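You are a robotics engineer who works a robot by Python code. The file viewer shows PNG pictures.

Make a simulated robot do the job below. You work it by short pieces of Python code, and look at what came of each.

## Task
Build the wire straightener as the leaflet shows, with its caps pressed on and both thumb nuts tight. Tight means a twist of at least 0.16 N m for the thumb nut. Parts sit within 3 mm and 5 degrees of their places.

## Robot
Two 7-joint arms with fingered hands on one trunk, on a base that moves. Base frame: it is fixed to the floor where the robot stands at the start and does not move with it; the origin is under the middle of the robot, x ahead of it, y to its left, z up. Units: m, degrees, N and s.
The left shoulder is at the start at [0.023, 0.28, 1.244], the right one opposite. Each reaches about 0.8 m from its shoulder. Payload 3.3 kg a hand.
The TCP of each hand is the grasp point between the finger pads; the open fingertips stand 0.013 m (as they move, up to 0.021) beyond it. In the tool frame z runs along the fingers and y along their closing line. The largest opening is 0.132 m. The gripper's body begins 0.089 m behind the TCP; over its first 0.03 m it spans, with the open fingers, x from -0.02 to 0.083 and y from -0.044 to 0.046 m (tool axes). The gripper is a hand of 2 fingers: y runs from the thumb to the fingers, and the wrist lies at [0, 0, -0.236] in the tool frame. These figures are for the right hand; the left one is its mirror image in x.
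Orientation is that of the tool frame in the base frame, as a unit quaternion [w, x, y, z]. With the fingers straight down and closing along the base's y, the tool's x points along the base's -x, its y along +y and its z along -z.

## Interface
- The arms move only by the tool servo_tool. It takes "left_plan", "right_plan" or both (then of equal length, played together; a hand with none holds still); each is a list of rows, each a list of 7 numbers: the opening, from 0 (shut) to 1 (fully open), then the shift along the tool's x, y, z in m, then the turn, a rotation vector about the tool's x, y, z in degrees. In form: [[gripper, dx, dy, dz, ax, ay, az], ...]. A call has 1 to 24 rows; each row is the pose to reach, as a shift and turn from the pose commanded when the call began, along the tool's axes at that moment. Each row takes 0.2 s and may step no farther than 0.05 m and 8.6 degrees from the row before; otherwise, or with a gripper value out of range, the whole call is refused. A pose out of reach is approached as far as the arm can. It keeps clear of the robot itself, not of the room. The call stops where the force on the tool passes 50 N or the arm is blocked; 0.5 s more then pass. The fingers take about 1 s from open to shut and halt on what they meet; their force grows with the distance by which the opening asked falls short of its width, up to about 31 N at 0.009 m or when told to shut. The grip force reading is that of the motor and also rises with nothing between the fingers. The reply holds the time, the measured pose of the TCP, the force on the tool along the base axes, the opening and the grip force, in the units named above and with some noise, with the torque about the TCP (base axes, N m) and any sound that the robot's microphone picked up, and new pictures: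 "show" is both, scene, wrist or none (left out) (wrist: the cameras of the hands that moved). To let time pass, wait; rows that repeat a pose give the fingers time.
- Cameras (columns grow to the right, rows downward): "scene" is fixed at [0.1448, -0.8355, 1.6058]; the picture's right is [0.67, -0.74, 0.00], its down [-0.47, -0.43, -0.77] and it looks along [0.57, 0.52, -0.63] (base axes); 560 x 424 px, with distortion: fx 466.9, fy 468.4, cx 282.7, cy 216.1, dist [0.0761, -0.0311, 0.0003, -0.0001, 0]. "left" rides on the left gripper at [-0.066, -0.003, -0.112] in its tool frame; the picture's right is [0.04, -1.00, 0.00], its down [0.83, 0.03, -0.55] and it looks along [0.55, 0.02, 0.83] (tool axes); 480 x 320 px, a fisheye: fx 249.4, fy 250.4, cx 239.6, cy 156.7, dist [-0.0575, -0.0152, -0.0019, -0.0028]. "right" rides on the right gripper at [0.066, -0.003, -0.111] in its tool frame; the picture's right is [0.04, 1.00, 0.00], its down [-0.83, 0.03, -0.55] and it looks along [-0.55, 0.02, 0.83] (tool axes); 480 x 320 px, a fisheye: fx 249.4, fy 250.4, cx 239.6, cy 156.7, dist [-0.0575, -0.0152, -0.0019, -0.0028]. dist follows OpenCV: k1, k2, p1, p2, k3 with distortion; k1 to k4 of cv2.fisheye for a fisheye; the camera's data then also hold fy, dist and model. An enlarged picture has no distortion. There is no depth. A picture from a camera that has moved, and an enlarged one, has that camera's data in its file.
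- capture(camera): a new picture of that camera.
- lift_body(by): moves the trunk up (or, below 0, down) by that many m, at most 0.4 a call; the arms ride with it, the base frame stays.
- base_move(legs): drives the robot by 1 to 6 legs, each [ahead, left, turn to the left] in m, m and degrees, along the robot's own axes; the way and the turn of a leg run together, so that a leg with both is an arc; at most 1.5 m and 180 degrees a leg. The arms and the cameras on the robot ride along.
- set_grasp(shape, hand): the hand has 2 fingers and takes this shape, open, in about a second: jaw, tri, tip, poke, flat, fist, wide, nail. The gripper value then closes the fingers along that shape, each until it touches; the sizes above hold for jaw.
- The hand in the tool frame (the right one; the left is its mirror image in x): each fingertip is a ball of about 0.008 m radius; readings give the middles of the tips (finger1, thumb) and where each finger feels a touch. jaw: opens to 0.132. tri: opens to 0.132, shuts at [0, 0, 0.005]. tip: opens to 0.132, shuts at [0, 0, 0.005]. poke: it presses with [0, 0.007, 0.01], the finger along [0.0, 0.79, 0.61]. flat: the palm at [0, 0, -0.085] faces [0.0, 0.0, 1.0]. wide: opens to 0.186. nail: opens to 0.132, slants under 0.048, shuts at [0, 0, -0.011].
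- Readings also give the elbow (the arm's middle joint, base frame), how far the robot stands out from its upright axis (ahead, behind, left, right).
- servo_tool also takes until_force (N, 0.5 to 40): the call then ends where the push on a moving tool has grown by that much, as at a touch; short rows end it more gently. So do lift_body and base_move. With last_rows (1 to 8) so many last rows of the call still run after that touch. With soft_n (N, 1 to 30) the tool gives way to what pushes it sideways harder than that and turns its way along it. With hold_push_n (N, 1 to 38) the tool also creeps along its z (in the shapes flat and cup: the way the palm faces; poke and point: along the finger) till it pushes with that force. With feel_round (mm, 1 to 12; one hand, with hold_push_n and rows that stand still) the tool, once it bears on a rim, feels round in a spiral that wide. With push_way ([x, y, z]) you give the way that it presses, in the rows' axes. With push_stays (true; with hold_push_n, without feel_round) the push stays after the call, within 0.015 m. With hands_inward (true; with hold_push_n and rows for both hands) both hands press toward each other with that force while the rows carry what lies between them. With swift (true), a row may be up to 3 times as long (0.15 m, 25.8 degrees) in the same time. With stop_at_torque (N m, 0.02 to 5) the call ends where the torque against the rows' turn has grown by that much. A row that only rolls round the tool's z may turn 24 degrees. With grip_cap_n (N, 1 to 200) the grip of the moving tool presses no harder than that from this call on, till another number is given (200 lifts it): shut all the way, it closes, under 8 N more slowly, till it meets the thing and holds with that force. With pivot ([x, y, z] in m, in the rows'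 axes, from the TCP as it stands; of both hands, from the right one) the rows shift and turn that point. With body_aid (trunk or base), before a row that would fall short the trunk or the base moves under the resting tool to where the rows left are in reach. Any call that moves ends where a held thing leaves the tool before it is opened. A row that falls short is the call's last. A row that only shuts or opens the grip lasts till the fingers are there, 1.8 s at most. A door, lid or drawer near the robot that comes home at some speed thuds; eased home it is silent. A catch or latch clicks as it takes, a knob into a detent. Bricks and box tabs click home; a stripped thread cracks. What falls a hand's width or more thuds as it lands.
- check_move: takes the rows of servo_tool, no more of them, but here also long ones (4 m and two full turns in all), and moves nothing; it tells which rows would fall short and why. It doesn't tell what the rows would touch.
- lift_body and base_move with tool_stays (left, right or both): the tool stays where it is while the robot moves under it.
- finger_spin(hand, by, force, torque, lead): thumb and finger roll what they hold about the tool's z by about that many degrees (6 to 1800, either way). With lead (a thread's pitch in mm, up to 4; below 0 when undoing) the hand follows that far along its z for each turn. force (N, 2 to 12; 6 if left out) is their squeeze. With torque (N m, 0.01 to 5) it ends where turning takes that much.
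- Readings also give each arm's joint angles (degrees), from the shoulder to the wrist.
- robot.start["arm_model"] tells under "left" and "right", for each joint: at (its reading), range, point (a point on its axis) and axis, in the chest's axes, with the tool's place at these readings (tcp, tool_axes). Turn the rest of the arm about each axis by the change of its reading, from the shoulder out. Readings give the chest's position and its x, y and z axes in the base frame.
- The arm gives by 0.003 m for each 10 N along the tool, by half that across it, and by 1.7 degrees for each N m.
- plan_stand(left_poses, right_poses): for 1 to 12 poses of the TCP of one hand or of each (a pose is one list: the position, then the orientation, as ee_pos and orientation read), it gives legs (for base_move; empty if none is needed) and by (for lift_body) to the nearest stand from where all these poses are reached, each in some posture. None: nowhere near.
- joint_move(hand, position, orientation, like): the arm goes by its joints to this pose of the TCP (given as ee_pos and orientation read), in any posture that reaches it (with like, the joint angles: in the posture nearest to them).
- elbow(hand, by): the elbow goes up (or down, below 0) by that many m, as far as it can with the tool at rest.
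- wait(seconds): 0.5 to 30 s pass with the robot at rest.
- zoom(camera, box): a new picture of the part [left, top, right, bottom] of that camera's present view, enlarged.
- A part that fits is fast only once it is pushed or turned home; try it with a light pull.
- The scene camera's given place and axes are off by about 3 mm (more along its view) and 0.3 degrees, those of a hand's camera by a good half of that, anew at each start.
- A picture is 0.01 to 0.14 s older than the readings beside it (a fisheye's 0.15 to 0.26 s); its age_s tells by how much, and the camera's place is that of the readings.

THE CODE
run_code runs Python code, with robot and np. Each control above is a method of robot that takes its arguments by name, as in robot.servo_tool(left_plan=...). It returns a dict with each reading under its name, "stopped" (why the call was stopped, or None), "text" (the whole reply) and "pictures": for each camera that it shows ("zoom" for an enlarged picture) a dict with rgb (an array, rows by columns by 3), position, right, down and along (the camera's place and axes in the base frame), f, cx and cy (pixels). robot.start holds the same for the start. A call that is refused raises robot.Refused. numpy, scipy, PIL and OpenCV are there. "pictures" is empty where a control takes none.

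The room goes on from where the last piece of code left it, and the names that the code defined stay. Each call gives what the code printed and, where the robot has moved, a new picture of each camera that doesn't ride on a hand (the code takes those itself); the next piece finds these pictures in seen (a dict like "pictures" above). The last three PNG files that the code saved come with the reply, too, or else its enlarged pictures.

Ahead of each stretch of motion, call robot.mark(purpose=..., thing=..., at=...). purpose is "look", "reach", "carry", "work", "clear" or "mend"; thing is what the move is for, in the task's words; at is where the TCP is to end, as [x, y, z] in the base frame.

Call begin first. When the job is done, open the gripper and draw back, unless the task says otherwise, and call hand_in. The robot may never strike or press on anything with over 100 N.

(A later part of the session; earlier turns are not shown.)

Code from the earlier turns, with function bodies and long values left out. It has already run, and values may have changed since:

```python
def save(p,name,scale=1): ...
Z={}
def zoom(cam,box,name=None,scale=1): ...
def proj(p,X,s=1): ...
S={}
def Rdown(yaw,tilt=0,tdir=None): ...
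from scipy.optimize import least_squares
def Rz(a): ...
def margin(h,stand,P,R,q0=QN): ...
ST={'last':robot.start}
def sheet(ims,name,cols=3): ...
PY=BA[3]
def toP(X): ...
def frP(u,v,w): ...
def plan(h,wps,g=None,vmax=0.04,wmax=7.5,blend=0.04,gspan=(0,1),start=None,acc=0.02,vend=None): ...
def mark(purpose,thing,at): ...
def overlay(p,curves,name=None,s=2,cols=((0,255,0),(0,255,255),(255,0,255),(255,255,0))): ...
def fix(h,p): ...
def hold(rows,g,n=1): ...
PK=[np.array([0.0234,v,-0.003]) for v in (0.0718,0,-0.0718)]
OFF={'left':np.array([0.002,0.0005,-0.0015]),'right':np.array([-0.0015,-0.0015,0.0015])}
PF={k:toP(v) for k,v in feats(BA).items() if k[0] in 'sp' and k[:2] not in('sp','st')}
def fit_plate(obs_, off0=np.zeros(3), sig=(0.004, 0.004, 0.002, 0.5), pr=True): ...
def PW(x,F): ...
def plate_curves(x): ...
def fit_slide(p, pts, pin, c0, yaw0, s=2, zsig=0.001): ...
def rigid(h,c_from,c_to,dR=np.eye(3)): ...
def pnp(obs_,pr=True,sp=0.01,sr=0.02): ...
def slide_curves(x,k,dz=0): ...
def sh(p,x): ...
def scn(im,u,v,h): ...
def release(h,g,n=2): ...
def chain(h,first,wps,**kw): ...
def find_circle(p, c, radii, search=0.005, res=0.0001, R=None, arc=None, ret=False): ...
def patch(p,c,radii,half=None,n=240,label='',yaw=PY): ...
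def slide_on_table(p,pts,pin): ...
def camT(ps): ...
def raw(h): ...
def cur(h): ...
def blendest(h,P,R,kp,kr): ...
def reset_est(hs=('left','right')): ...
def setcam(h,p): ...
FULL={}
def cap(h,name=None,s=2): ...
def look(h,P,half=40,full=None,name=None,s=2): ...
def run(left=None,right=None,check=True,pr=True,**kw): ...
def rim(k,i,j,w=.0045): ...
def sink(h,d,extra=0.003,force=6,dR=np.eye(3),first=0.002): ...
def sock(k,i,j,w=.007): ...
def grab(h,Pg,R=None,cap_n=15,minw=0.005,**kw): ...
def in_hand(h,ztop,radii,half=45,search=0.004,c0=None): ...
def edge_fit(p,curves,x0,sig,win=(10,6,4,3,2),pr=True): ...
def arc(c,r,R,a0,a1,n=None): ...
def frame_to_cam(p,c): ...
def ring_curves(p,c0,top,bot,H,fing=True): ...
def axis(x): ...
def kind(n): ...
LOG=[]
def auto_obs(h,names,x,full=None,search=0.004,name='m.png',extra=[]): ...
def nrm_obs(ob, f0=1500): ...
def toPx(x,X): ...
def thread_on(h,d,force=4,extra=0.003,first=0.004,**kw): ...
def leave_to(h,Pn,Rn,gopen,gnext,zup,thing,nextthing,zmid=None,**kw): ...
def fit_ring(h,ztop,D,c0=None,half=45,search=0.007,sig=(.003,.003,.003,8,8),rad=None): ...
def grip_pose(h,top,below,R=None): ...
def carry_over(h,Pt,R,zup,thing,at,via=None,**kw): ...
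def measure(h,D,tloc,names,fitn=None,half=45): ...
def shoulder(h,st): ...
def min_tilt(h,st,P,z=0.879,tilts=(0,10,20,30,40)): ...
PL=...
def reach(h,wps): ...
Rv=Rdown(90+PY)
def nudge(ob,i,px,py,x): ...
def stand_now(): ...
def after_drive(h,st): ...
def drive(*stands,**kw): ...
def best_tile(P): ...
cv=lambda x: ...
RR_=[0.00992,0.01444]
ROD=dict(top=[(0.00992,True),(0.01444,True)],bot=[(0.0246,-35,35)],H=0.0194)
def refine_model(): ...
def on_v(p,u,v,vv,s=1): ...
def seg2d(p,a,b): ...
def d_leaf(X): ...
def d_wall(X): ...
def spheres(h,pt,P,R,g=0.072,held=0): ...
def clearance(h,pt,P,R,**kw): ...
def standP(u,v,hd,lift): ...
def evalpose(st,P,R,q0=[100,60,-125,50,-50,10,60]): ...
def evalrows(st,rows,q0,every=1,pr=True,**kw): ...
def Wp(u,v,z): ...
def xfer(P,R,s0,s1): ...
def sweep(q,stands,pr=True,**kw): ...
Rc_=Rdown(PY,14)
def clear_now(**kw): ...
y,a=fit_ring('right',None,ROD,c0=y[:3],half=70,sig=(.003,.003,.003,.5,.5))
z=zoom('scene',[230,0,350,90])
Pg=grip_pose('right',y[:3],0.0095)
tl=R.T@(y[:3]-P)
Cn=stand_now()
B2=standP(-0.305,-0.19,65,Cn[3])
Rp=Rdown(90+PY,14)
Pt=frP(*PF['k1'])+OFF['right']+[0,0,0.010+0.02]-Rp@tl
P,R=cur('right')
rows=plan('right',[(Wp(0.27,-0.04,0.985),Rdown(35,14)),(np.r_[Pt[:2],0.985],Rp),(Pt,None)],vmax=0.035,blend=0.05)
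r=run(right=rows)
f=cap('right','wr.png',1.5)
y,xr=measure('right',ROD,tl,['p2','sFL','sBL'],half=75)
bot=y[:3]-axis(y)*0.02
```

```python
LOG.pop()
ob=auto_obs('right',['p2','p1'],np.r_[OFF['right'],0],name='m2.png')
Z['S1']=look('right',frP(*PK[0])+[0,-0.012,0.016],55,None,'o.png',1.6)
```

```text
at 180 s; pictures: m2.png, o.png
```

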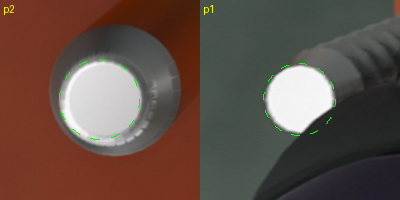

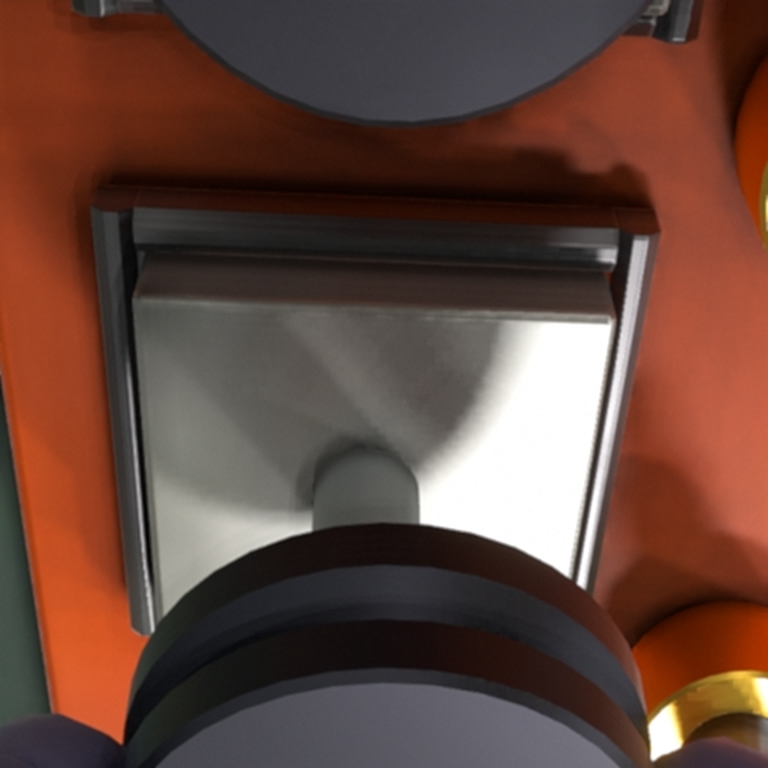

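```python
p=Z['S1']; k1=PF['k1'].copy(); k1[2]=0.013
xr=fit_plate(nrm_obs(ob)+[(p,k1+[0.0246,-0.0215,0],133,296,1.6),(p,k1+[-0.0246,-0.0215,0],614,319,1.6)],OFF['right'])
d=np.r_[(PW(xr,'k1')-bot)[:2],PW(xr,[0,0,0.013])[2]-bot[2]]; print(d*1000)
assert np.linalg.norm(d[:2])<0.0045
mark('carry','black roller',cur('right')[0]+d)
r=thread_on('right',d,force=7,first=0.003,extra=0.002)
look('right',cur('right')[0],75,None,'o.png',1);
```

```text
plate off mm [ 1.3659 -4.3987  1.1211] dyaw -0.14 res px [ 4.6 -2.9 -4.  -1.6  0.8  3.2 -3.   2.1]
[  2.1709  -2.8518 -37.7774]
t 182.1 stopped: None
r [0.7524, -0.2697, 0.9117] yaw 84.6 tilt 13.9 F [0.3, 0.4, 4.2] M [0.0, 0.02, 0.0] open 0.0431 g 15.3 q [83.9, 38.6, -112.7, 118.0, -60.1, -28.7, 54.8]
went mm [  2.089   -2.7146 -39.2511] of -37.8
at 182 s; pictures: scene, o.png
```

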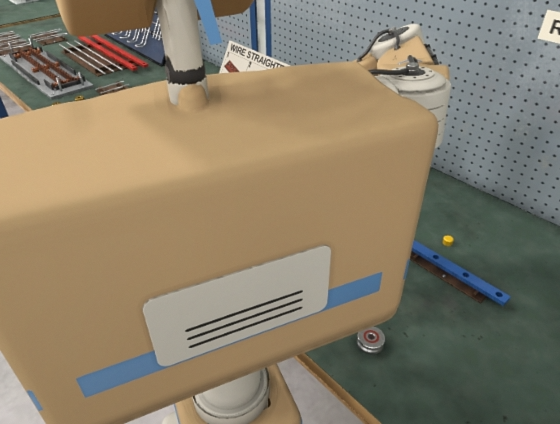

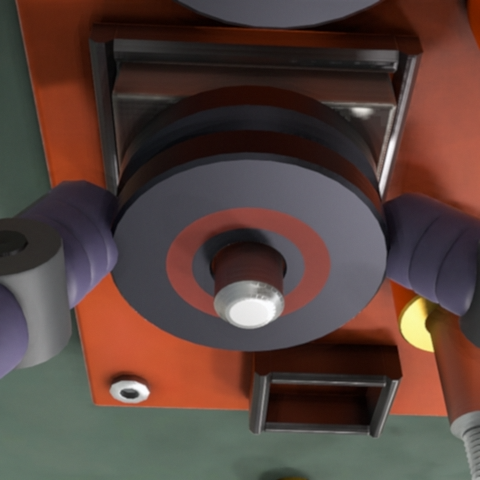

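```python
P,R=cur('right')
Z['TH']=look('right',P+R@[0,-0.045,-0.012],55,None,'o.png',1.6); print(ST['last']['right_fingertips'])
```

```text
[[-0.0007, 0.0303, 0.0054], [-0.0007, -0.0298, 0.0042]]
at 182 s; pictures: o.png
```

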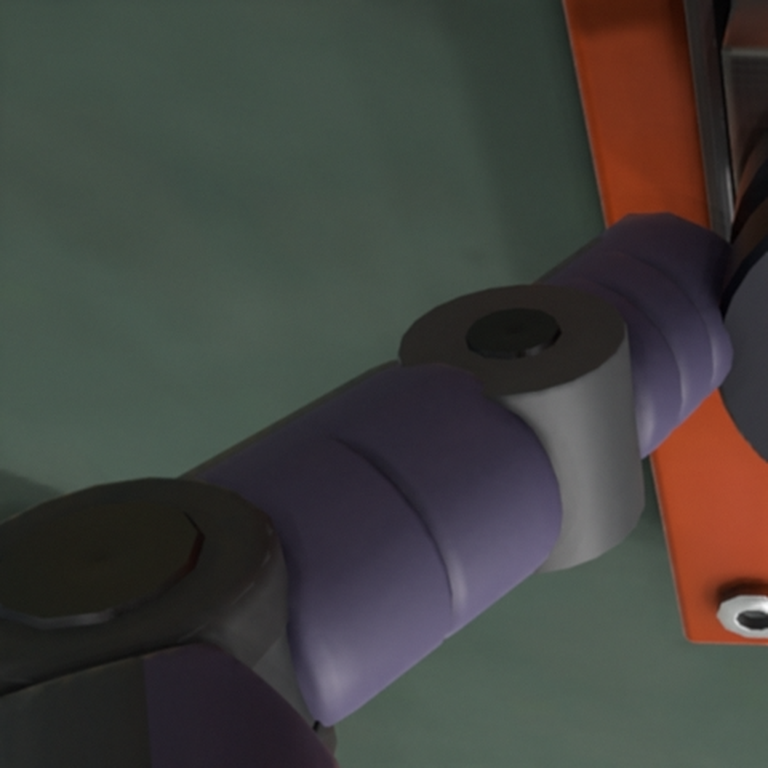

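```python
p=Z['TH']
s=least_squares(lambda x:np.r_[proj(p,P+R@[x[0]-.0005,x[1],x[2]],1.6)[0]-[514,338],proj(p,P+R@[-x[0]-.0005,x[1],x[2]],1.6)[0]-[543,515]],[0.012,-0.045,-0.015],x_scale=.001); print('knuckle hw,y,z',s.x*1000,s.fun)
c=P+R@[s.x[0],s.x[1],s.x[2]]; print('radius',114/np.linalg.norm(proj(p,c+R@[0,.001,0],1.6)-proj(p,c,1.6)))
Bn=stand_now()
for v,hd,tilt in ((0.24,77,14),(0.24,77,17),(0.27,77,16),(0.22,77,16)):
    Cx=standP(-0.289,v,hd,Bn[3]); Rx=Rdown(PY,tilt)
    print(v,hd,tilt,evalpose(Cx,np.r_[S['st3'][:2],0.878]-Rx@[0,0,.005],Rx,[70,85,-105,60,-50,0,60]))
```

```text
knuckle hw,y,z [  8.8794 -35.9536 -16.7593] [ 0.5205 -0.082  -0.567   0.0893]
radius 8.919081931447042
0.24 77 14 (array([ 54.9648,  81.4649, -97.7837,  50.476 , -44.0177,   9.4139,  61.3892]), (np.float64(3.387999773988765e-13), np.float64(2.7084624615567653e-14)), np.float64(0.051373843375216575), np.float64(0.02604374533244168), 'fore')
0.24 77 17 (array([ 54.3278,  83.7049, -97.8214,  56.9886, -41.5351,   3.6373,  64.5508]), (np.float64(2.618455766672135e-13), np.float64(2.069385577205311e-14)), np.float64(0.047110246147948), np.float64(0.027593898904485062), 'fore')
0.27 77 16 (array([ 51.2056,  87.303 , -99.2661,  59.5504, -37.6127,   6.3887,  65.2419]), (np.float64(1.570092458683775e-13), np.float64(2.5302186046586406e-14)), np.float64(0.05029419309958793), np.float64(0.027593898904485062), 'fore')
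0.22 77 16 (array([ 56.7458,  79.7567, -97.2987,  51.1   , -45.0169,   5.3091,  62.3884]), (np.float64(3.040470972244059e-13), np.float64(3.0982596721474176e-14)), np.float64(0.04742850930075356), np.float64(0.027593898904485062), 'fore')
at 182 s; pictures: none, as the robot has not moved
```

```python
C3=standP(-0.289,0.235,77,Bn[3]); Ph=Wp(0.470,toP(S['st3'])[1],0.955)
Pb_,Rb_=xfer(Ph,Rc_,C3,Bn); print(toP(Pb_))
P,R=cur('right'); mark('clear','black roller',np.r_[P[:2],0.985])
rows=chain('right',release('right',0.46),[(np.r_[P[:2],0.99],None),(Wp(0.27,-0.04,0.985),Rdown(35,14)),(Pb_,Rb_)],g=0.52,gspan=(0.3,0.8),blend=0.04,vmax=0.04)
mark('reach','steel roller',Ph)
r=run(right=rows)
w=sweep(r['right_joint angles'],[Bn,C3],pr=False); print(w)
assert min(w)>0.03
r=drive(C3); clear_now()
y,a=fit_ring('right',None,ROD,c0=S['st3'],half=45,search=0.012,sig=(.003,.003,.003,.5,.5)); sheet([a],'m.png')
```

```text
[ 0.4576 -0.2378  0.0741]
t 188.7 stopped: None
r [1.1527, -0.6106, 0.9524] yaw -16.7 tilt 13.8 F [-0.1, -0.5, -0.2] M [-0.01, 0.04, -0.02] open 0.0676 g 0.1 q [87.3, 94.2, -107.2, 73.1, -63.9, -6.3, 61.9]
[np.float64(0.061889100042936546), np.float64(0.05242442904712137)]
t 192.2 stopped: None
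l [0.2321, 0.334, 1.1012] yaw 159.3 tilt 0.1 F [-0.2, 0.4, 0.2] M [-0.02, -0.01, 0.01] open 0.0724 g 0.0 q [117.5, 47.4, -107.5, 118.1, -84.1, 17.2, -28.6]
r [1.2208, -0.0409, 0.9523] yaw -5.4 tilt 13.9 F [-0.5, 0.5, -0.4] M [-0.03, 0.0, 0.03] open 0.0676 g 0.0 q [87.3, 94.5, -107.1, 73.3, -64.0, -6.3, 61.8]
base [0.4534, -0.0699, 76.6] [-0.606, 0.155]
{'upper': [0.126, 0.2], 'fore': [0.1, 0.089], 'wrist': [0.066, 0.058], 'cam': [0.074, 0.14], 'fing': [0.13, 0.06]}
top [ 1.2548 -0.0447  0.8816] tilt -0.1 -0.0 in tool mm [-16.2463  -0.6754  76.9005]
at 192 s; pictures: scene, m.png
```

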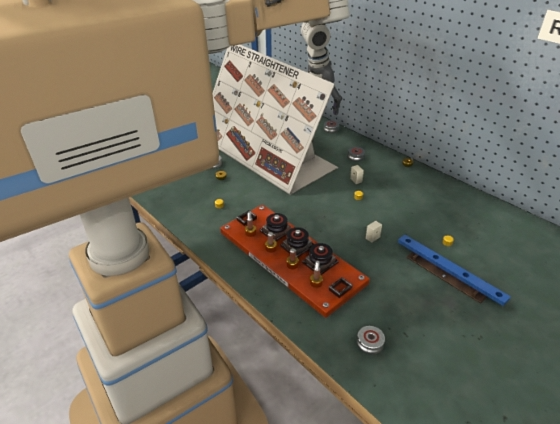

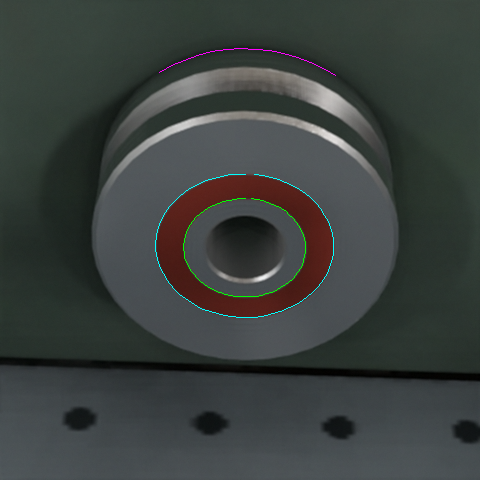

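```python
Pg=grip_pose('right',y[:3],0.0095,Rc_); mark('reach','steel roller',Pg)
r=run(right=plan('right',[(Pg+[-0.002,0,0.012],Rc_)],vmax=0.02,acc=0.01)); clear_now()
y,a=fit_ring('right',None,ROD,c0=y[:3],half=70,sig=(.003,.003,.003,.5,.5)); sheet([a],'m.png')
Pg2=grip_pose('right',y[:3],0.0095); assert np.linalg.norm(Pg2-Pg)<0.006
r=grab('right',Pg2,cap_n=15,minw=0.03); clear_now()
P,R=cur('right'); tl=R.T@(y[:3]-P)
mark('carry','steel roller',frP(*PF['p2']))
r=run(right=plan('right',[(P+[-0.005,0,0.035],None),(Wp(0.465,toP(P)[1],0.955),Rc_)],vmax=0.025,acc=0.012,blend=0.03))
Cn=stand_now(); B2=standP(-0.305,-0.19,63,Cn[3]); print(sweep(r['right_joint angles'],[Cn,B2],pr=False,held=0.026))
```

```text
t 193.7 stopped: None
r [1.2499, -0.0446, 0.8893] yaw -5.4 tilt 13.8 F [0.0, 0.3, 0.1] M [-0.03, 0.0, 0.0] open 0.0676 g 0.2 q [72.8, 82.3, -117.0, 54.8, -43.9, 9.3, 64.8]
{'upper': [0.103, 0.202], 'fore': [0.057, 0.076], 'wrist': [0.069, 0.029], 'cam': [0.104, 0.11], 'fing': [0.142, 0.031]}
top [ 1.254  -0.0433  0.8804] tilt -0.1 0.2 in tool mm [-0.5385  1.5383  9.0664]
t 196.3 stopped: None
r [1.2529, -0.0426, 0.8762] yaw -5.4 tilt 13.8 F [-0.4, -0.3, 0.6] M [0.01, 0.05, 0.01] open 0.0446 g 15.2 q [69.1, 79.8, -117.5, 52.3, -40.4, 11.3, 67.0]
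{'upper': [0.095, 0.201], 'fore': [0.048, 0.075], 'wrist': [0.064, 0.026], 'cam': [0.105, 0.108], 'fing': [0.142, 0.028]}
t 197.9 stopped: None
r [1.2121, -0.0396, 0.9561] yaw -5.4 tilt 14.2 F [0.3, 0.1, -2.7] M [0.01, 0.07, 0.0] open 0.0433 g 15.0 q [85.3, 95.4, -104.3, 76.5, -65.0, -7.8, 63.7]
[np.float64(0.05419552249319093), np.float64(0.047556401993253034)]
at 198 s; pictures: scene, m.png
```

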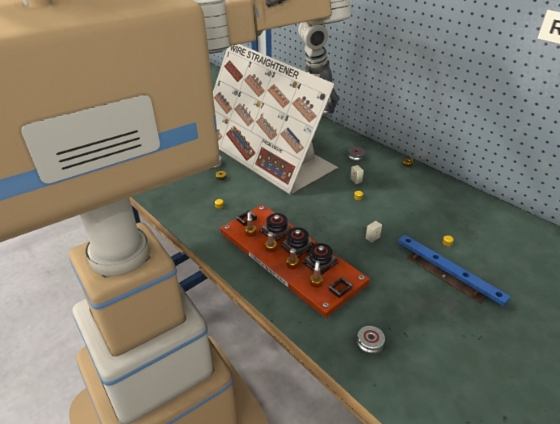

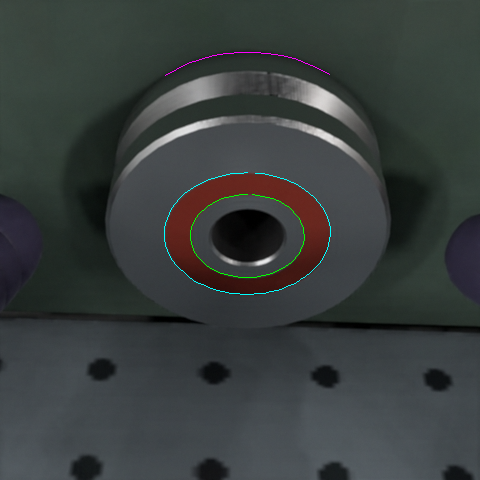

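```python
def visible(h,x,held=0.026,names=None):
    P,R=cur(h); f=FULL[h]; c=f['position']; w=ST['last'][h+'_opening']/2+0.008
    sp=[(P+R@[0,0,0.005],held)]
    for s_ in (1,-1):
        J=[((0,s_*w,.005),.009),((0,s_*(w*0.8+.012),-.017),.012),((0,s_*(w*0.45+.036),-.042),.016),((0,s_*.033,-.09),.018)]
        for (a,ra),(b,rb) in zip(J[:-1],J[1:]): sp+=[(P+R@(np.array(a)*(1-t)+np.array(b)*t),ra*(1-t)+rb*t) for t in np.linspace(0,1,5)]
    out=[]
    for n in names or PF:
        X=PW(x,n); d=X-c; L=np.linalg.norm(d); d/=L; u,v=proj(f,X)[0]; m=0.005/L*250
        if not(m+15<u<465-m and m<v<292-m) or np.hypot(u-240,v-157)>225: continue
        if all(np.linalg.norm(np.cross(C_-c,d))>r_+0.003*((C_-c)@d)/L or (C_-c)@d>L for C_,r_ in sp): out.append(n)
    return out
def measure(h,D,tloc,half=45,held=0.026,skip=(),search=0.005):
    P,R=cur(h); y,a=fit_ring(h,None,D,c0=P+R@tloc,half=half,search=0.005)
    x0=np.r_[OFF[h],0]; names=[n for n in visible(h,x0,held) if n not in skip]
    ob=auto_obs(h,names,x0,name='m2.png',search=search); LOG.append((h,ob)); print(names)
    x=fit_plate(nrm_obs(ob),OFF[h]); sheet([a,FULL[h]['rgb']],'m.png')
    return y,x
mark('carry','steel roller',frP(*PF['p2']))
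r=drive(B2)
OFF['right']=np.array([0.0013,-0.004,0.001])
Pt=frP(*PF['p2'])+OFF['right']+[0,0,0.010+0.02]-Rp@tl
r=run(right=plan('right',[(Wp(0.27,-0.06,0.985),Rdown(35,14)),(np.r_[Pt[:2],0.985],Rp),(Pt,None)],vmax=0.035,blend=0.05))
y,xr=measure('right',ROD,tl,half=75)
bot=y[:3]-axis(y)*0.02; print('to tip mm',(PW(xr,'p2')-bot)*1000)
```

```text
t 200.4 stopped: None
l [0.2797, -0.0499, 1.1012] yaw 145.3 tilt 0.3 F [-1.0, 0.5, 0.7] M [0.04, 0.0, 0.0] open 0.0724 g 0.0 q [117.2, 47.3, -107.7, 117.3, -84.0, 17.1, -29.3]
r [1.1408, -0.65, 0.9546] yaw -19.4 tilt 14.1 F [0.5, -0.7, -2.7] M [0.04, 0.0, 0.03] open 0.0429 g 14.7 q [85.3, 95.1, -104.3, 76.4, -65.0, -7.8, 63.9]
base [0.396, -0.4955, 62.8] [-0.606, 0.155]
t 205.3 stopped: None
r [0.6961, -0.3001, 0.9516] yaw 84.8 tilt 13.8 F [-0.8, -0.3, -3.2] M [-0.03, 0.0, -0.06] open 0.0427 g 15.1 q [90.7, 25.9, -113.9, 128.7, -67.5, -28.0, 77.1]
top [ 0.6979 -0.2962  0.9559] tilt -3.3 -0.4 in tool mm [-5.0159 -1.0305 -3.7463]
['p1', 'k2']
plate off mm [ 2.7973 -3.5015  1.6118] dyaw 0.29 res px [-0.2  0.1  0.1 -0.1]
to tip mm [  0.6577  -1.1021 -10.5952]
at 205 s; pictures: scene, m2.png, m.png
```

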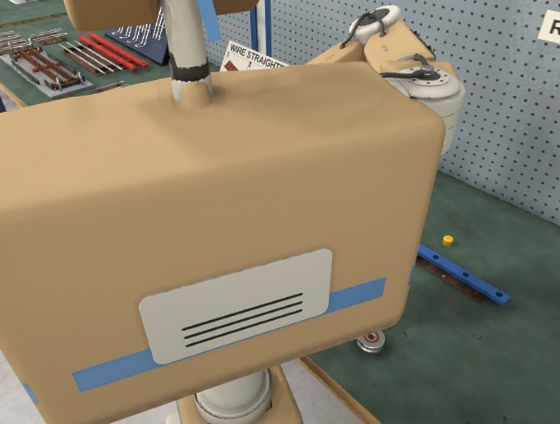

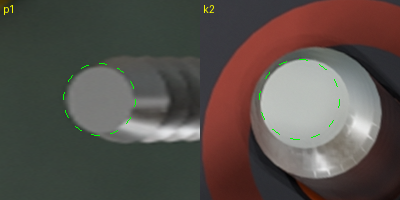

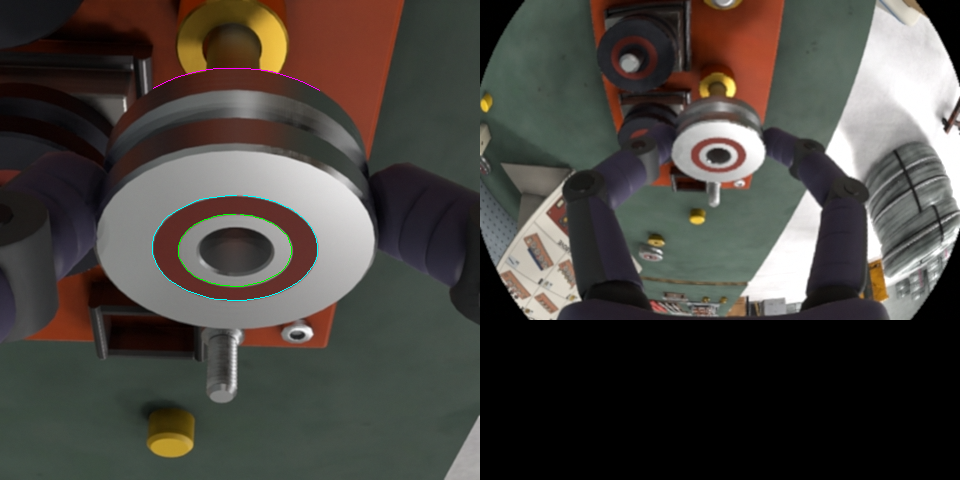

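```python
ob=LOG[-1][1]+auto_obs('right',['sFL'],xr,name='m2.png'); LOG[-1]=('right',ob)
xr=fit_plate(nrm_obs(ob),OFF['right'])
d=np.r_[(PW(xr,'p2')-bot)[:2],PW(xr,[0,0,0.014+0.006])[2]-bot[2]]; print(d*1000)
assert np.linalg.norm(d[:2])<0.0035
mark('carry','steel roller',cur('right')[0]+d)
r=thread_on('right',d,force=7,first=0.004,extra=0.0)
look('right',cur('right')[0],95,None,'o.png',1.2);
```

```text
plate off mm [ 2.7743 -3.4441  1.596 ] dyaw 0.16 res px [-2.   0.4  0.5 -0.2  1.8 -0.3]
[  0.7271  -0.988  -33.4685]
t 207.2 stopped: None
r [0.6985, -0.3022, 0.9193] yaw 84.6 tilt 14.1 F [-2.2, 0.5, -1.7] M [0.03, 0.04, -0.03] open 0.0422 g 15.0 q [85.0, 26.5, -115.6, 124.2, -63.8, -32.7, 71.0]
went mm [  1.1104  -1.3343 -32.952 ] of -33.5
at 207 s; pictures: scene, m2.png, o.png
```

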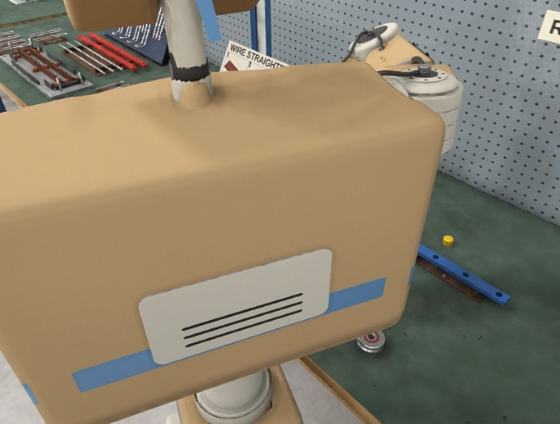

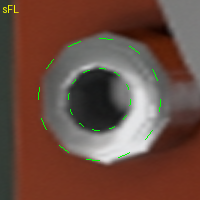

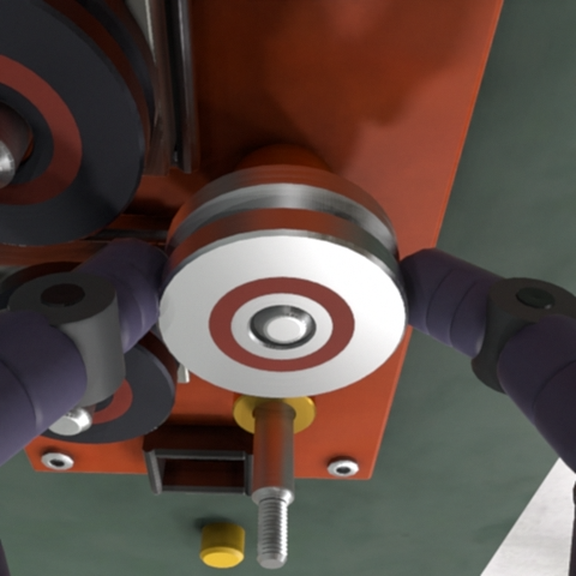

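```python
res=[]
for v in (-0.06,0.0,0.06):
  for hd in (55,63,70):
    for lift in (0.0,0.08):
      st=standP(-0.297,v,hd,lift)
      for ydir in (20,40):
        for tilt in (8,14):
            R=Rdown(ydir,tilt); P=np.r_[S['st2'][:2],0.873]-R@[0,0,0.005]
            q,e,cl,cw,who=evalpose(st,P,R,[90,50,-115,60,-55,10,50]); q2,e2,*_=evalpose(st,P+[0,0,0.075],R,q)
            if e[0]<1 and e2[0]<1 and q[3]>35 and q2[4]>-76: res.append((v,hd,lift,ydir,tilt,round(cl,3),who,q.round().astype(int)))
for t in res: print(*t)
```

```text
-0.06 63 0.0 40 14 0.032 fore [  87   48 -112   37  -59   14   19]
-0.06 70 0.0 20 14 0.02 wrist [  88   63 -107   53  -63    1   43]
-0.06 70 0.0 40 14 0.038 wrist [  88   66 -108   54  -59    6   22]
-0.06 70 0.08 20 14 0.017 wrist [  73   56 -106   40  -51    7   42]
-0.06 70 0.08 40 14 0.034 wrist [  72   58 -107   42  -46   12   23]
0.0 55 0.0 20 14 0.015 wrist [  87   40 -111   36  -62    9   36]
0.0 55 0.0 40 14 0.031 fore [  88   43 -113   37  -58   15   16]
0.0 63 0.0 20 14 0.021 wrist [  88   61 -107   57  -63    0   41]
0.0 63 0.0 40 8 0.036 fore [  89   53 -115   39  -64   18   14]
0.0 63 0.0 40 14 0.038 wrist [  89   64 -108   57  -59    5   20]
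0.0 63 0.08 20 14 0.019 wrist [  74   54 -105   45  -51    4   40]
0.0 63 0.08 40 14 0.035 wrist [  74   57 -107   46  -47   10   20]
0.0 70 0.08 20 8 0.035 fore [  72   62 -107   43  -53   12   38]
0.0 70 0.08 20 14 0.021 wrist [  71   70 -104   59  -48    0   44]
0.0 70 0.08 40 8 0.041 fore [  73   64 -109   43  -51   16   19]
0.0 70 0.08 40 14 0.037 wrist [  71   72 -105   59  -43    6   23]
0.06 55 0.0 20 14 0.02 wrist [  89   56 -108   57  -62    1   38]
0.06 55 0.0 40 8 0.032 fore [  89   48 -117   37  -63   20   11]
0.06 55 0.0 40 14 0.037 wrist [  89   59 -109   56  -59    7   17]
0.06 55 0.08 20 14 0.018 wrist [  75   50 -106   44  -51    4   36]
0.06 55 0.08 40 14 0.034 wrist [  75   52 -108   44  -47   11   16]
0.06 63 0.0 40 14 0.04 wrist [  89   76 -107   69  -59    2   18]
0.06 63 0.08 20 8 0.036 fore [  74   60 -107   46  -54   11   35]
0.06 63 0.08 20 14 0.021 wrist [  72   67 -104   61  -48   -1   40]
0.06 63 0.08 40 8 0.042 fore [  74   61 -109   45  -51   15   15]
0.06 63 0.08 40 14 0.038 wrist [  72   69 -106   60  -44    6   19]
0.06 70 0.08 20 8 0.038 wrist [  70   75 -105   58  -50    8   39]
0.06 70 0.08 20 14 0.022 wrist [  69   80 -105   70  -44   -1   44]
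0.06 70 0.08 40 8 0.045 wrist [  70   76 -107   58  -48   12   19]
0.06 70 0.08 40 14 0.038 wrist [  68   82 -107   69  -39    5   22]
at 207 s; pictures: none, as the robot has not moved
```

```python
Bn=stand_now(); D=standP(-0.297,0.05,63,Bn[3])
for ydir,tilt in ((50,12),(60,12),(70,12),(60,10)):
    R=Rdown(ydir,tilt); P=np.r_[S['st2'][:2],0.873]-R@[0,0,0.005]; print(ydir,tilt,evalpose(D,P,R,[75,60,-108,50,-48,10,10]))
Rd=Rdown(60,12); Ph=np.r_[S['st2'][:2],0.945]-Rd@[0,0,0.02]
Pb_,Rb_=xfer(Ph,Rd,D,Bn); print(toP(Pb_))
P,R=cur('right'); mark('clear','steel roller',np.r_[P[:2],0.985])
rows=chain('right',release('right',0.43),[(np.r_[P[:2],0.99],None),(Wp(0.27,-0.03,0.985),Rdown(70,13)),(Pb_,Rb_)],g=0.52,gspan=(0.3,0.8),blend=0.04,vmax=0.04)
mark('reach','steel roller',Ph)
r=run(right=rows)
w=sweep(r['right_joint angles'],[Bn,D],pr=False); print(w)
assert min(w)>0.03
r=drive(D); clear_now()
y,a=fit_ring('right',None,ROD,c0=S['st2'],half=45,search=0.012,sig=(.003,.003,.003,.5,.5)); sheet([a,FULL['right']['rgb']],'m.png')
```

```text
50 12 (array([ 67.9002,  64.1739, -98.6615,  48.7621, -48.7078,  10.5889,   3.5612]), (np.float64(2.7755575615628914e-13), np.float64(1.735100646239524e-14)), np.float64(0.04735899525240879), np.float64(0.04275845774735023), 'wrist')
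60 12 (array([  68.5391,   63.2357, -100.902 ,   45.4253,  -48.0514,   15.3875,   -7.1308]), (np.float64(3.188872858294072e-13), np.float64(2.2000377015782872e-14)), np.float64(0.053943152297532056), np.float64(0.03617004488639699), 'fore')
70 12 (array([  69.3082,   61.3991, -104.0103,   40.681 ,  -47.6457,   21.1389,  -17.8116]), (np.float64(3.554447978966673e-13), np.float64(2.526911659484377e-13)), np.float64(0.05565925435166714), np.float64(0.031120352633048985), 'fore')
60 10 (array([  69.8144,   60.0016, -103.045 ,   40.0975,  -50.5603,   17.8289,   -8.4397]), (np.float64(7.195067539997725e-13), np.float64(3.37636847924633e-14)), np.float64(0.049460477683210595), np.float64(0.03552745442121049), 'fore')
[ 0.4261 -0.0754  0.0837]
t 212.6 stopped: None
r [1.1371, -0.4493, 0.9649] yaw 59.7 tilt 12.1 F [0.3, -0.5, 0.2] M [-0.04, -0.02, -0.01] open 0.0681 g 0.0 q [90.1, 71.9, -111.6, 61.5, -58.3, 11.0, -3.5]
[np.float64(0.06232192118126802), np.float64(0.0422623260069386)]
t 215.3 stopped: None
l [0.3122, 0.1983, 1.1001] yaw 145.2 tilt 0.1 F [0.2, 0.0, -0.5] M [-0.01, -0.02, -0.01] open 0.0724 g 0.0 q [115.9, 47.4, -108.4, 118.2, -82.7, 15.4, -28.4]
r [1.1701, -0.2042, 0.9645] yaw 59.7 tilt 12.0 F [0.3, 0.0, 0.1] M [0.02, 0.0, -0.02] open 0.0681 g 0.1 q [90.1, 71.9, -111.6, 61.6, -58.3, 11.0, -3.5]
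base [0.431, -0.2506, 62.9] [-0.618, 0.143]
{'upper': [0.215, 0.215], 'fore': [0.116, 0.095], 'wrist': [0.069, 0.074], 'cam': [0.11, 0.121], 'fing': [0.072, 0.036]}
top [ 1.1696 -0.2016  0.882 ] tilt 0.0 -0.1 in tool mm [15.2972  1.7543 81.1374]
at 215 s; pictures: scene, m.png
```

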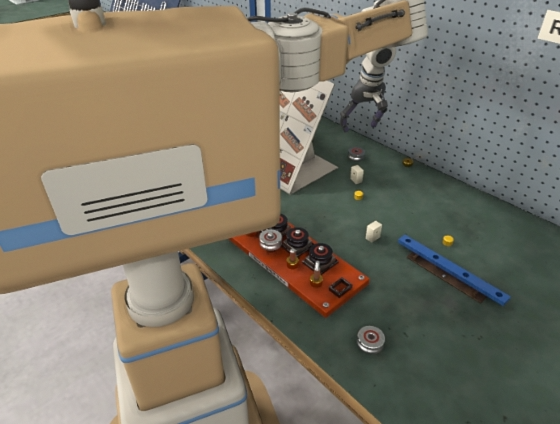

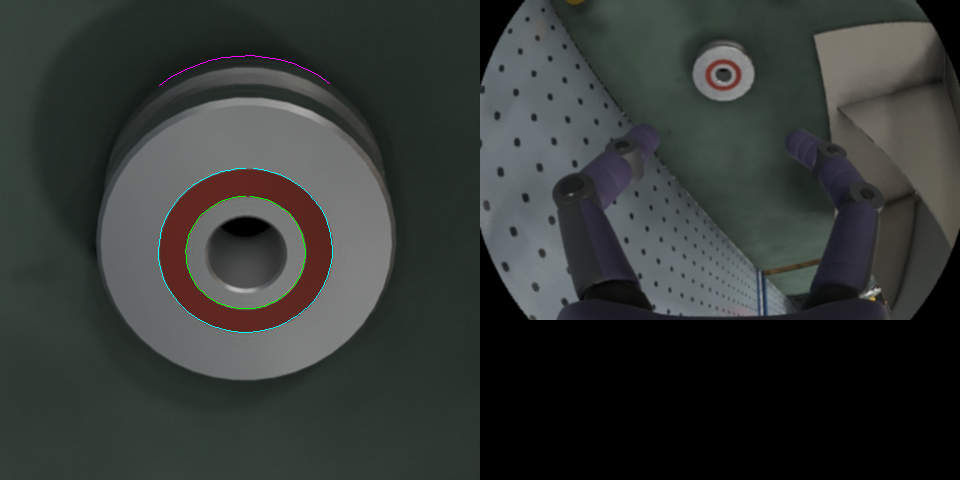

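```python
Pg=grip_pose('right',y[:3],0.0095,Rd); mark('reach','steel roller',Pg)
r=run(right=plan('right',[(Pg+[0,-0.001,0.012],Rd)],vmax=0.02,acc=0.01)); clear_now()
y,a=fit_ring('right',None,ROD,c0=y[:3],half=70,sig=(.003,.003,.003,.5,.5)); sheet([a],'m.png')
Pg2=grip_pose('right',y[:3],0.0095); assert np.linalg.norm(Pg2-Pg)<0.006
r=grab('right',Pg2,cap_n=15,minw=0.03)
P,R=cur('right'); tl=R.T@(y[:3]-P)
QL=[105,20,-112,110,-66,5,0]
for v,hd in ((0.03,-3),(0.05,-3),(0.03,2),(0.05,2)):
  for lift in (0.0,0.04,0.09):
    st=standP(-0.305,v,hd,lift)
    m=lambda h,P,zs,R:int(min(margin(h,st,np.r_[P[:2],z],R,QL) for z in zs))
    print(v,hd,lift,'R p3',m('right',PL['p3'],(.915,.985),Rdown(84.6,12)),'st4',m('right',S['st4'],(.878,.97),Rv),'p4',m('right',PL['p4'],(.915,.985),Rv),'| L st1',m('left',S['st1'],(.875,.97),Rv),'p1',m('left',PL['p1'],(.915,.985),Rv),'cap1',m('left',S['cap1'],(.875,.97),Rv),'k1',m('left',PL['k1'],(.925,.97),Rv),'nut1',m('left',S['nut1'],(.875,.97),Rv))
```

```text
t 216.8 stopped: None
r [1.1707, -0.2035, 0.8893] yaw 59.8 tilt 12.1 F [0.5, -0.8, 0.9] M [0.03, 0.0, -0.03] open 0.0681 g 0.0 q [74.4, 65.1, -111.3, 52.3, -44.1, 15.7, -0.7]
{'upper': [0.171, 0.22], 'fore': [0.059, 0.1], 'wrist': [0.057, 0.074], 'cam': [0.141, 0.12], 'fing': [0.058, 0.036]}
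top [ 1.1703 -0.2026  0.8802] tilt 0.1 -0.2 in tool mm [ 0.7624 -0.2197  9.2138]
t 219.4 stopped: None
r [1.1697, -0.2039, 0.875] yaw 59.7 tilt 12.0 F [1.2, -0.7, 0.6] M [0.01, -0.01, 0.0] open 0.0437 g 14.8 q [71.5, 63.4, -111.2, 49.5, -41.7, 17.0, -0.4]
0.03 -3 0.0 R p3 16 st4 -8 p4 12 | L st1 9 p1 12 cap1 15 k1 5 nut1 11
0.03 -3 0.04 R p3 17 st4 -2 p4 14 | L st1 12 p1 11 cap1 15 k1 5 nut1 13
0.03 -3 0.09 R p3 22 st4 6 p4 17 | L st1 16 p1 11 cap1 16 k1 4 nut1 16
0.05 -3 0.0 R p3 13 st4 -6 p4 10 | L st1 10 p1 8 cap1 16 k1 2 nut1 12
0.05 -3 0.04 R p3 15 st4 2 p4 12 | L st1 12 p1 7 cap1 16 k1 2 nut1 14
0.05 -3 0.09 R p3 19 st4 7 p4 16 | L st1 16 p1 7 cap1 17 k1 2 nut1 16
0.03 2 0.0 R p3 10 st4 -23 p4 6 | L st1 11 p1 7 cap1 16 k1 2 nut1 13
0.03 2 0.04 R p3 12 st4 -17 p4 8 | L st1 13 p1 7 cap1 16 k1 -1 nut1 14
0.03 2 0.09 R p3 16 st4 -1 p4 12 | L st1 17 p1 6 cap1 17 k1 -2 nut1 17
0.05 2 0.0 R p3 7 st4 -21 p4 4 | L st1 11 p1 3 cap1 16 k1 -10 nut1 13
0.05 2 0.04 R p3 9 st4 -15 p4 5 | L st1 14 p1 3 cap1 17 k1 -10 nut1 15
0.05 2 0.09 R p3 13 st4 2 p4 10 | L st1 17 p1 3 cap1 17 k1 -11 nut1 17
at 219 s; pictures: scene, m.png
```

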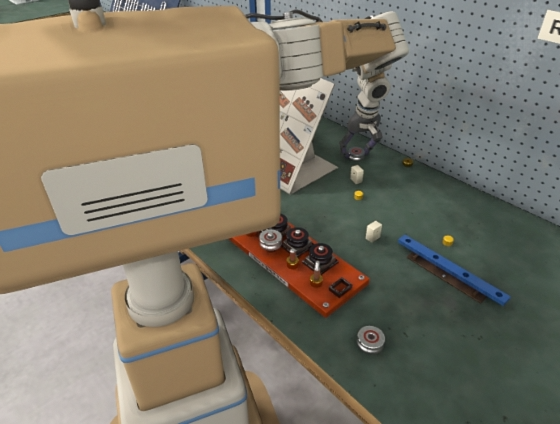

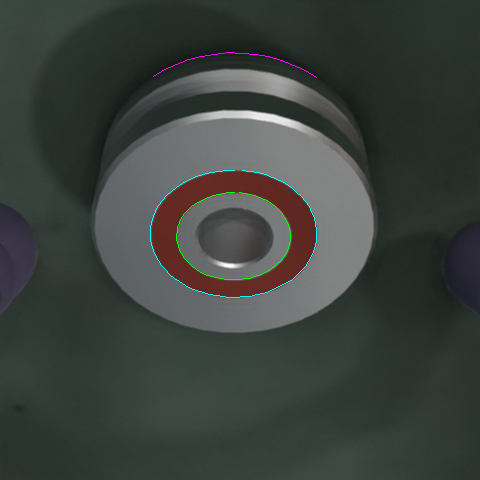

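```python
mark('carry','steel roller',frP(*PF['p3']))
r=run(right=plan('right',[(P+[0,-0.005,0.06],None),(np.r_[1.07,-0.30,0.98],Rdown(75,12))],vmax=0.035,blend=0.04))
Dn=stand_now(); A2=standP(-0.305,0.03,-3,Dn[3]); w=sweep(r['right_joint angles'],[Dn,A2],pr=False,held=0.026); print(w); assert min(w)>0.02
r=drive(A2)
Rp=Rdown(90+PY,12); OFF['right']=np.array([0.001,-0.003,0.001])
Pt=frP(*PF['p3'])+OFF['right']+[0,0,0.010+0.02]-Rp@tl
P,R=cur('right')
r=run(right=plan('right',[(np.r_[0.74,-0.60,0.985],Rdown(55,12)),(np.r_[Pt[:2],0.988],Rp),(Pt,None)],vmax=0.035,blend=0.045))
y,xr=measure('right',ROD,tl,half=75)
bot=y[:3]-axis(y)*0.02; print('to tip mm',(PW(xr,'p3')-bot)*1000)
```

```text
t 221.5 stopped: None
r [1.0701, -0.2994, 0.9787] yaw 75.2 tilt 12.1 F [0.8, 0.5, -2.3] M [0.0, -0.02, -0.02] open 0.0437 g 14.6 q [90.9, 101.2, -104.0, 100.9, -65.0, -0.2, -13.4]
[np.float64(0.08019856906763315), np.float64(0.12440641795610477)]
t 224.7 stopped: None
l [0.7796, 0.0174, 1.0996] yaw 79.6 tilt 0.1 F [-0.5, -0.1, -0.5] M [-0.01, -0.02, 0.0] open 0.0724 g 0.0 q [116.1, 47.3, -108.4, 117.8, -82.9, 15.7, -28.7]
r [0.6405, -0.8755, 0.9799] yaw 9.4 tilt 12.1 F [0.1, 0.1, -1.5] M [-0.03, -0.02, -0.05] open 0.0431 g 15.1 q [90.9, 101.1, -104.0, 100.8, -65.0, -0.1, -13.3]
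base [0.4184, -0.2756, -2.9] [-0.616, 0.145]
t 229.4 stopped: None
r [0.6895, -0.3714, 0.9491] yaw 84.4 tilt 12.0 F [0.6, 0.3, -3.2] M [-0.01, 0.0, -0.02] open 0.043 g 14.9 q [84.1, 16.9, -103.3, 119.3, -67.5, -15.5, 11.5]
top [ 0.6887 -0.37    0.9556] tilt -1.8 -0.2 in tool mm [-2.1425  1.2988 -5.8142]
['sFL', 'sBL', 'p1', 'k1', 'k3']
plate off mm [ 1.6204 -2.5782  0.8891] dyaw 0.12 res px [-3.1 -2.5  2.7 -3.   0.7  6.1  0.4 -2.1 -0.3  0.2]
to tip mm [  2.4944   1.7372 -10.9052]
at 229 s; pictures: scene, m2.png, m.png
```

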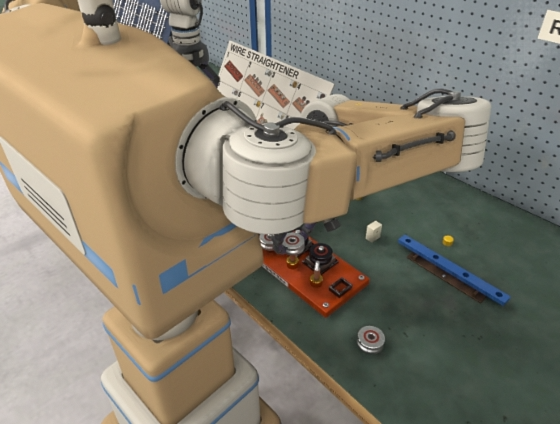

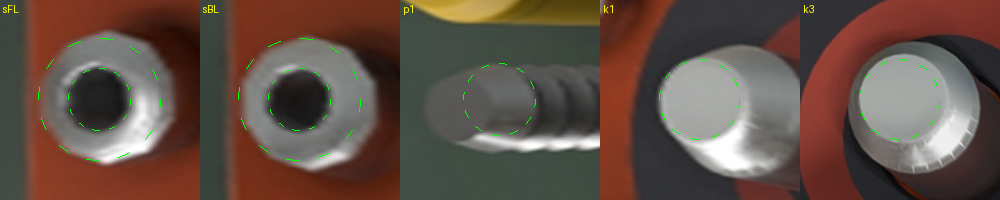

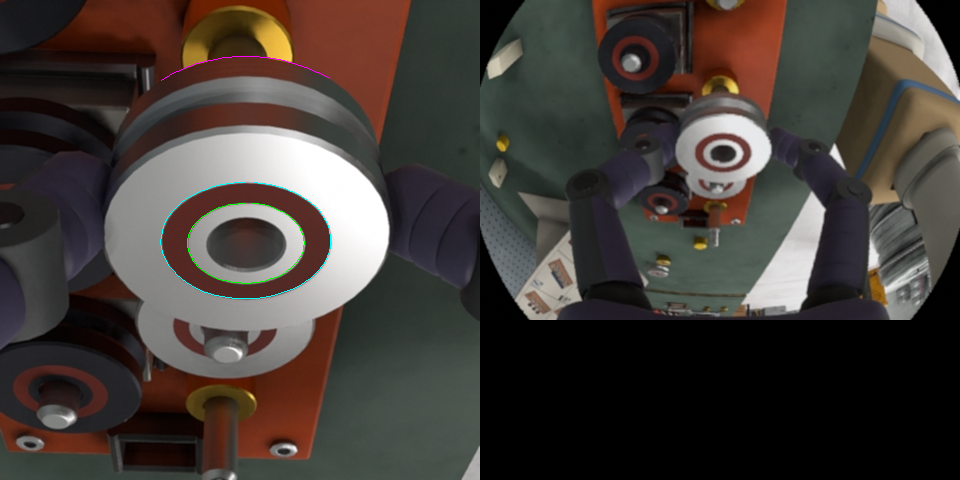

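```python
ob=LOG[-1][1]; nudge(ob,2,59,102,np.r_[OFF['right'],0]); ob+=auto_obs('right',['p2'],xr,name='m2.png')
xr=fit_plate(nrm_obs(ob),OFF['right'])
d=np.r_[(PW(xr,'p3')-bot)[:2],PW(xr,[0,0,0.014+0.004])[2]-bot[2]]; print(d*1000)
assert np.linalg.norm(d[:2])<0.004
mark('carry','steel roller',cur('right')[0]+d)
r=thread_on('right',d,force=7,first=0.004,extra=0.0)
look('right',cur('right')[0],95,None,'o.png',1);
```

```text
plate off mm [ 1.2108 -3.0034  1.6906] dyaw 0.07 res px [-1.8 -0.   2.6 -0.9  1.3 -0.   1.   0.9  0.7 -1.3 -3.6  1.8]
[  2.0549   1.3388 -35.0729]
t 231.6 stopped: None
r [0.6917, -0.3701, 0.9133] yaw 84.4 tilt 12.0 F [-0.4, 0.9, -2.2] M [0.02, -0.01, -0.01] open 0.043 g 15.5 q [79.2, 16.7, -105.9, 114.0, -64.1, -19.2, 5.3]
went mm [  1.984    1.2074 -35.4056] of -35.1
at 232 s; pictures: scene, m2.png, o.png
```

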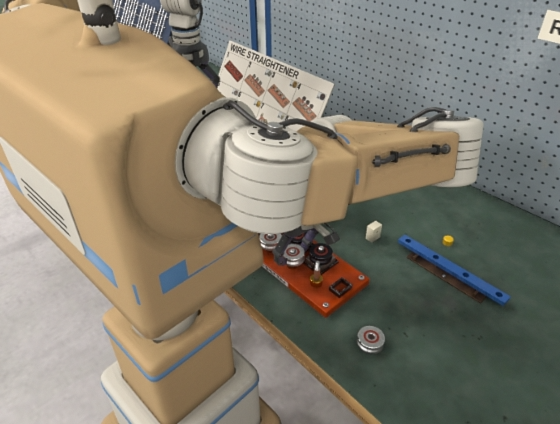

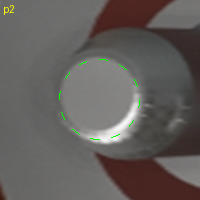

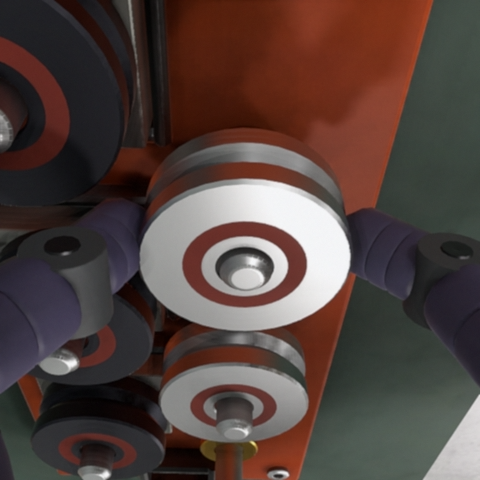

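```python
Pn=np.r_[S['st4'][:2]+[0.001,-0.003],0.888]
r=leave_to('right',Pn,Rv,0.43,0.54,0.985,'steel roller','steel roller',zmid=0.95)
y,a=fit_ring('right',0.882,ROD,half=75,sig=(.003,.003,.003,.5,.5)); sheet([a],'m0.png')
assert np.linalg.norm(y[:2]-Pn[:2])<0.007 and abs(y[2]-0.882)<0.004
Pg=grip_pose('right',y[:3],0.0095)
r=grab('right',Pg,cap_n=15,minw=0.03)
P,R=cur('right'); tl=R.T@(y[:3]-P)
Pt=frP(*PF['p4'])+OFF['right']+[0,0,0.008+0.02]-Rv@tl
r=carry_over('right',Pt,Rv,0.975,'steel roller',Pt-[0,0,0.054])
y,xr=measure('right',ROD,tl,half=75)
bot=y[:3]-axis(y)*0.02; print('to tip mm',(PW(xr,'p4')-bot)*1000)
```

```text
t 236.1 stopped: None
r [0.6472, -0.6001, 0.8878] yaw 84.9 tilt 0.3 F [0.1, -0.1, -0.3] M [-0.03, 0.04, 0.0] open 0.0708 g 0.0 q [83.4, 50.7, -120.6, 126.1, -62.2, -24.0, -17.3]
top [ 0.6469 -0.5983  0.88  ] tilt 3.2 -0.1 in tool mm [-1.5002  1.1636  7.858 ]
t 238.8 stopped: None
r [0.6486, -0.5979, 0.8744] yaw 84.9 tilt 0.3 F [0.7, -1.0, 0.1] M [-0.01, 0.0, 0.01] open 0.044 g 15.3 q [81.2, 49.9, -120.8, 123.9, -60.4, -25.2, -18.9]
t 242.0 stopped: None
r [0.6867, -0.44, 0.9656] yaw 84.9 tilt 0.1 F [-0.6, 0.4, -2.0] M [0.0, 0.03, 0.02] open 0.0442 g 14.6 q [94.4, 15.8, -112.0, 122.9, -70.2, -8.1, 17.2]
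top [ 0.6843 -0.4429  0.9717] tilt 1.2 -0.6 in tool mm [ 2.7692  1.2079 -6.4223]
['sFR', 'sBR', 'sFL', 'sBL', 'p2', 'p3', 'k1', 'k2']
plate off mm [ 0.1932 -3.9265  2.959 ] dyaw -0.26 res px [ 0.4  0.3 -1.1 -0.6 -0.6 -0.8  0.7 -1.8 -1.5  0.4 -0.9  1.1  0.1  0.2  3.   0.2]
to tip mm [-1.8782  1.0313 -8.0831]
at 242 s; pictures: scene, m0.png, m2.png, m.png
```

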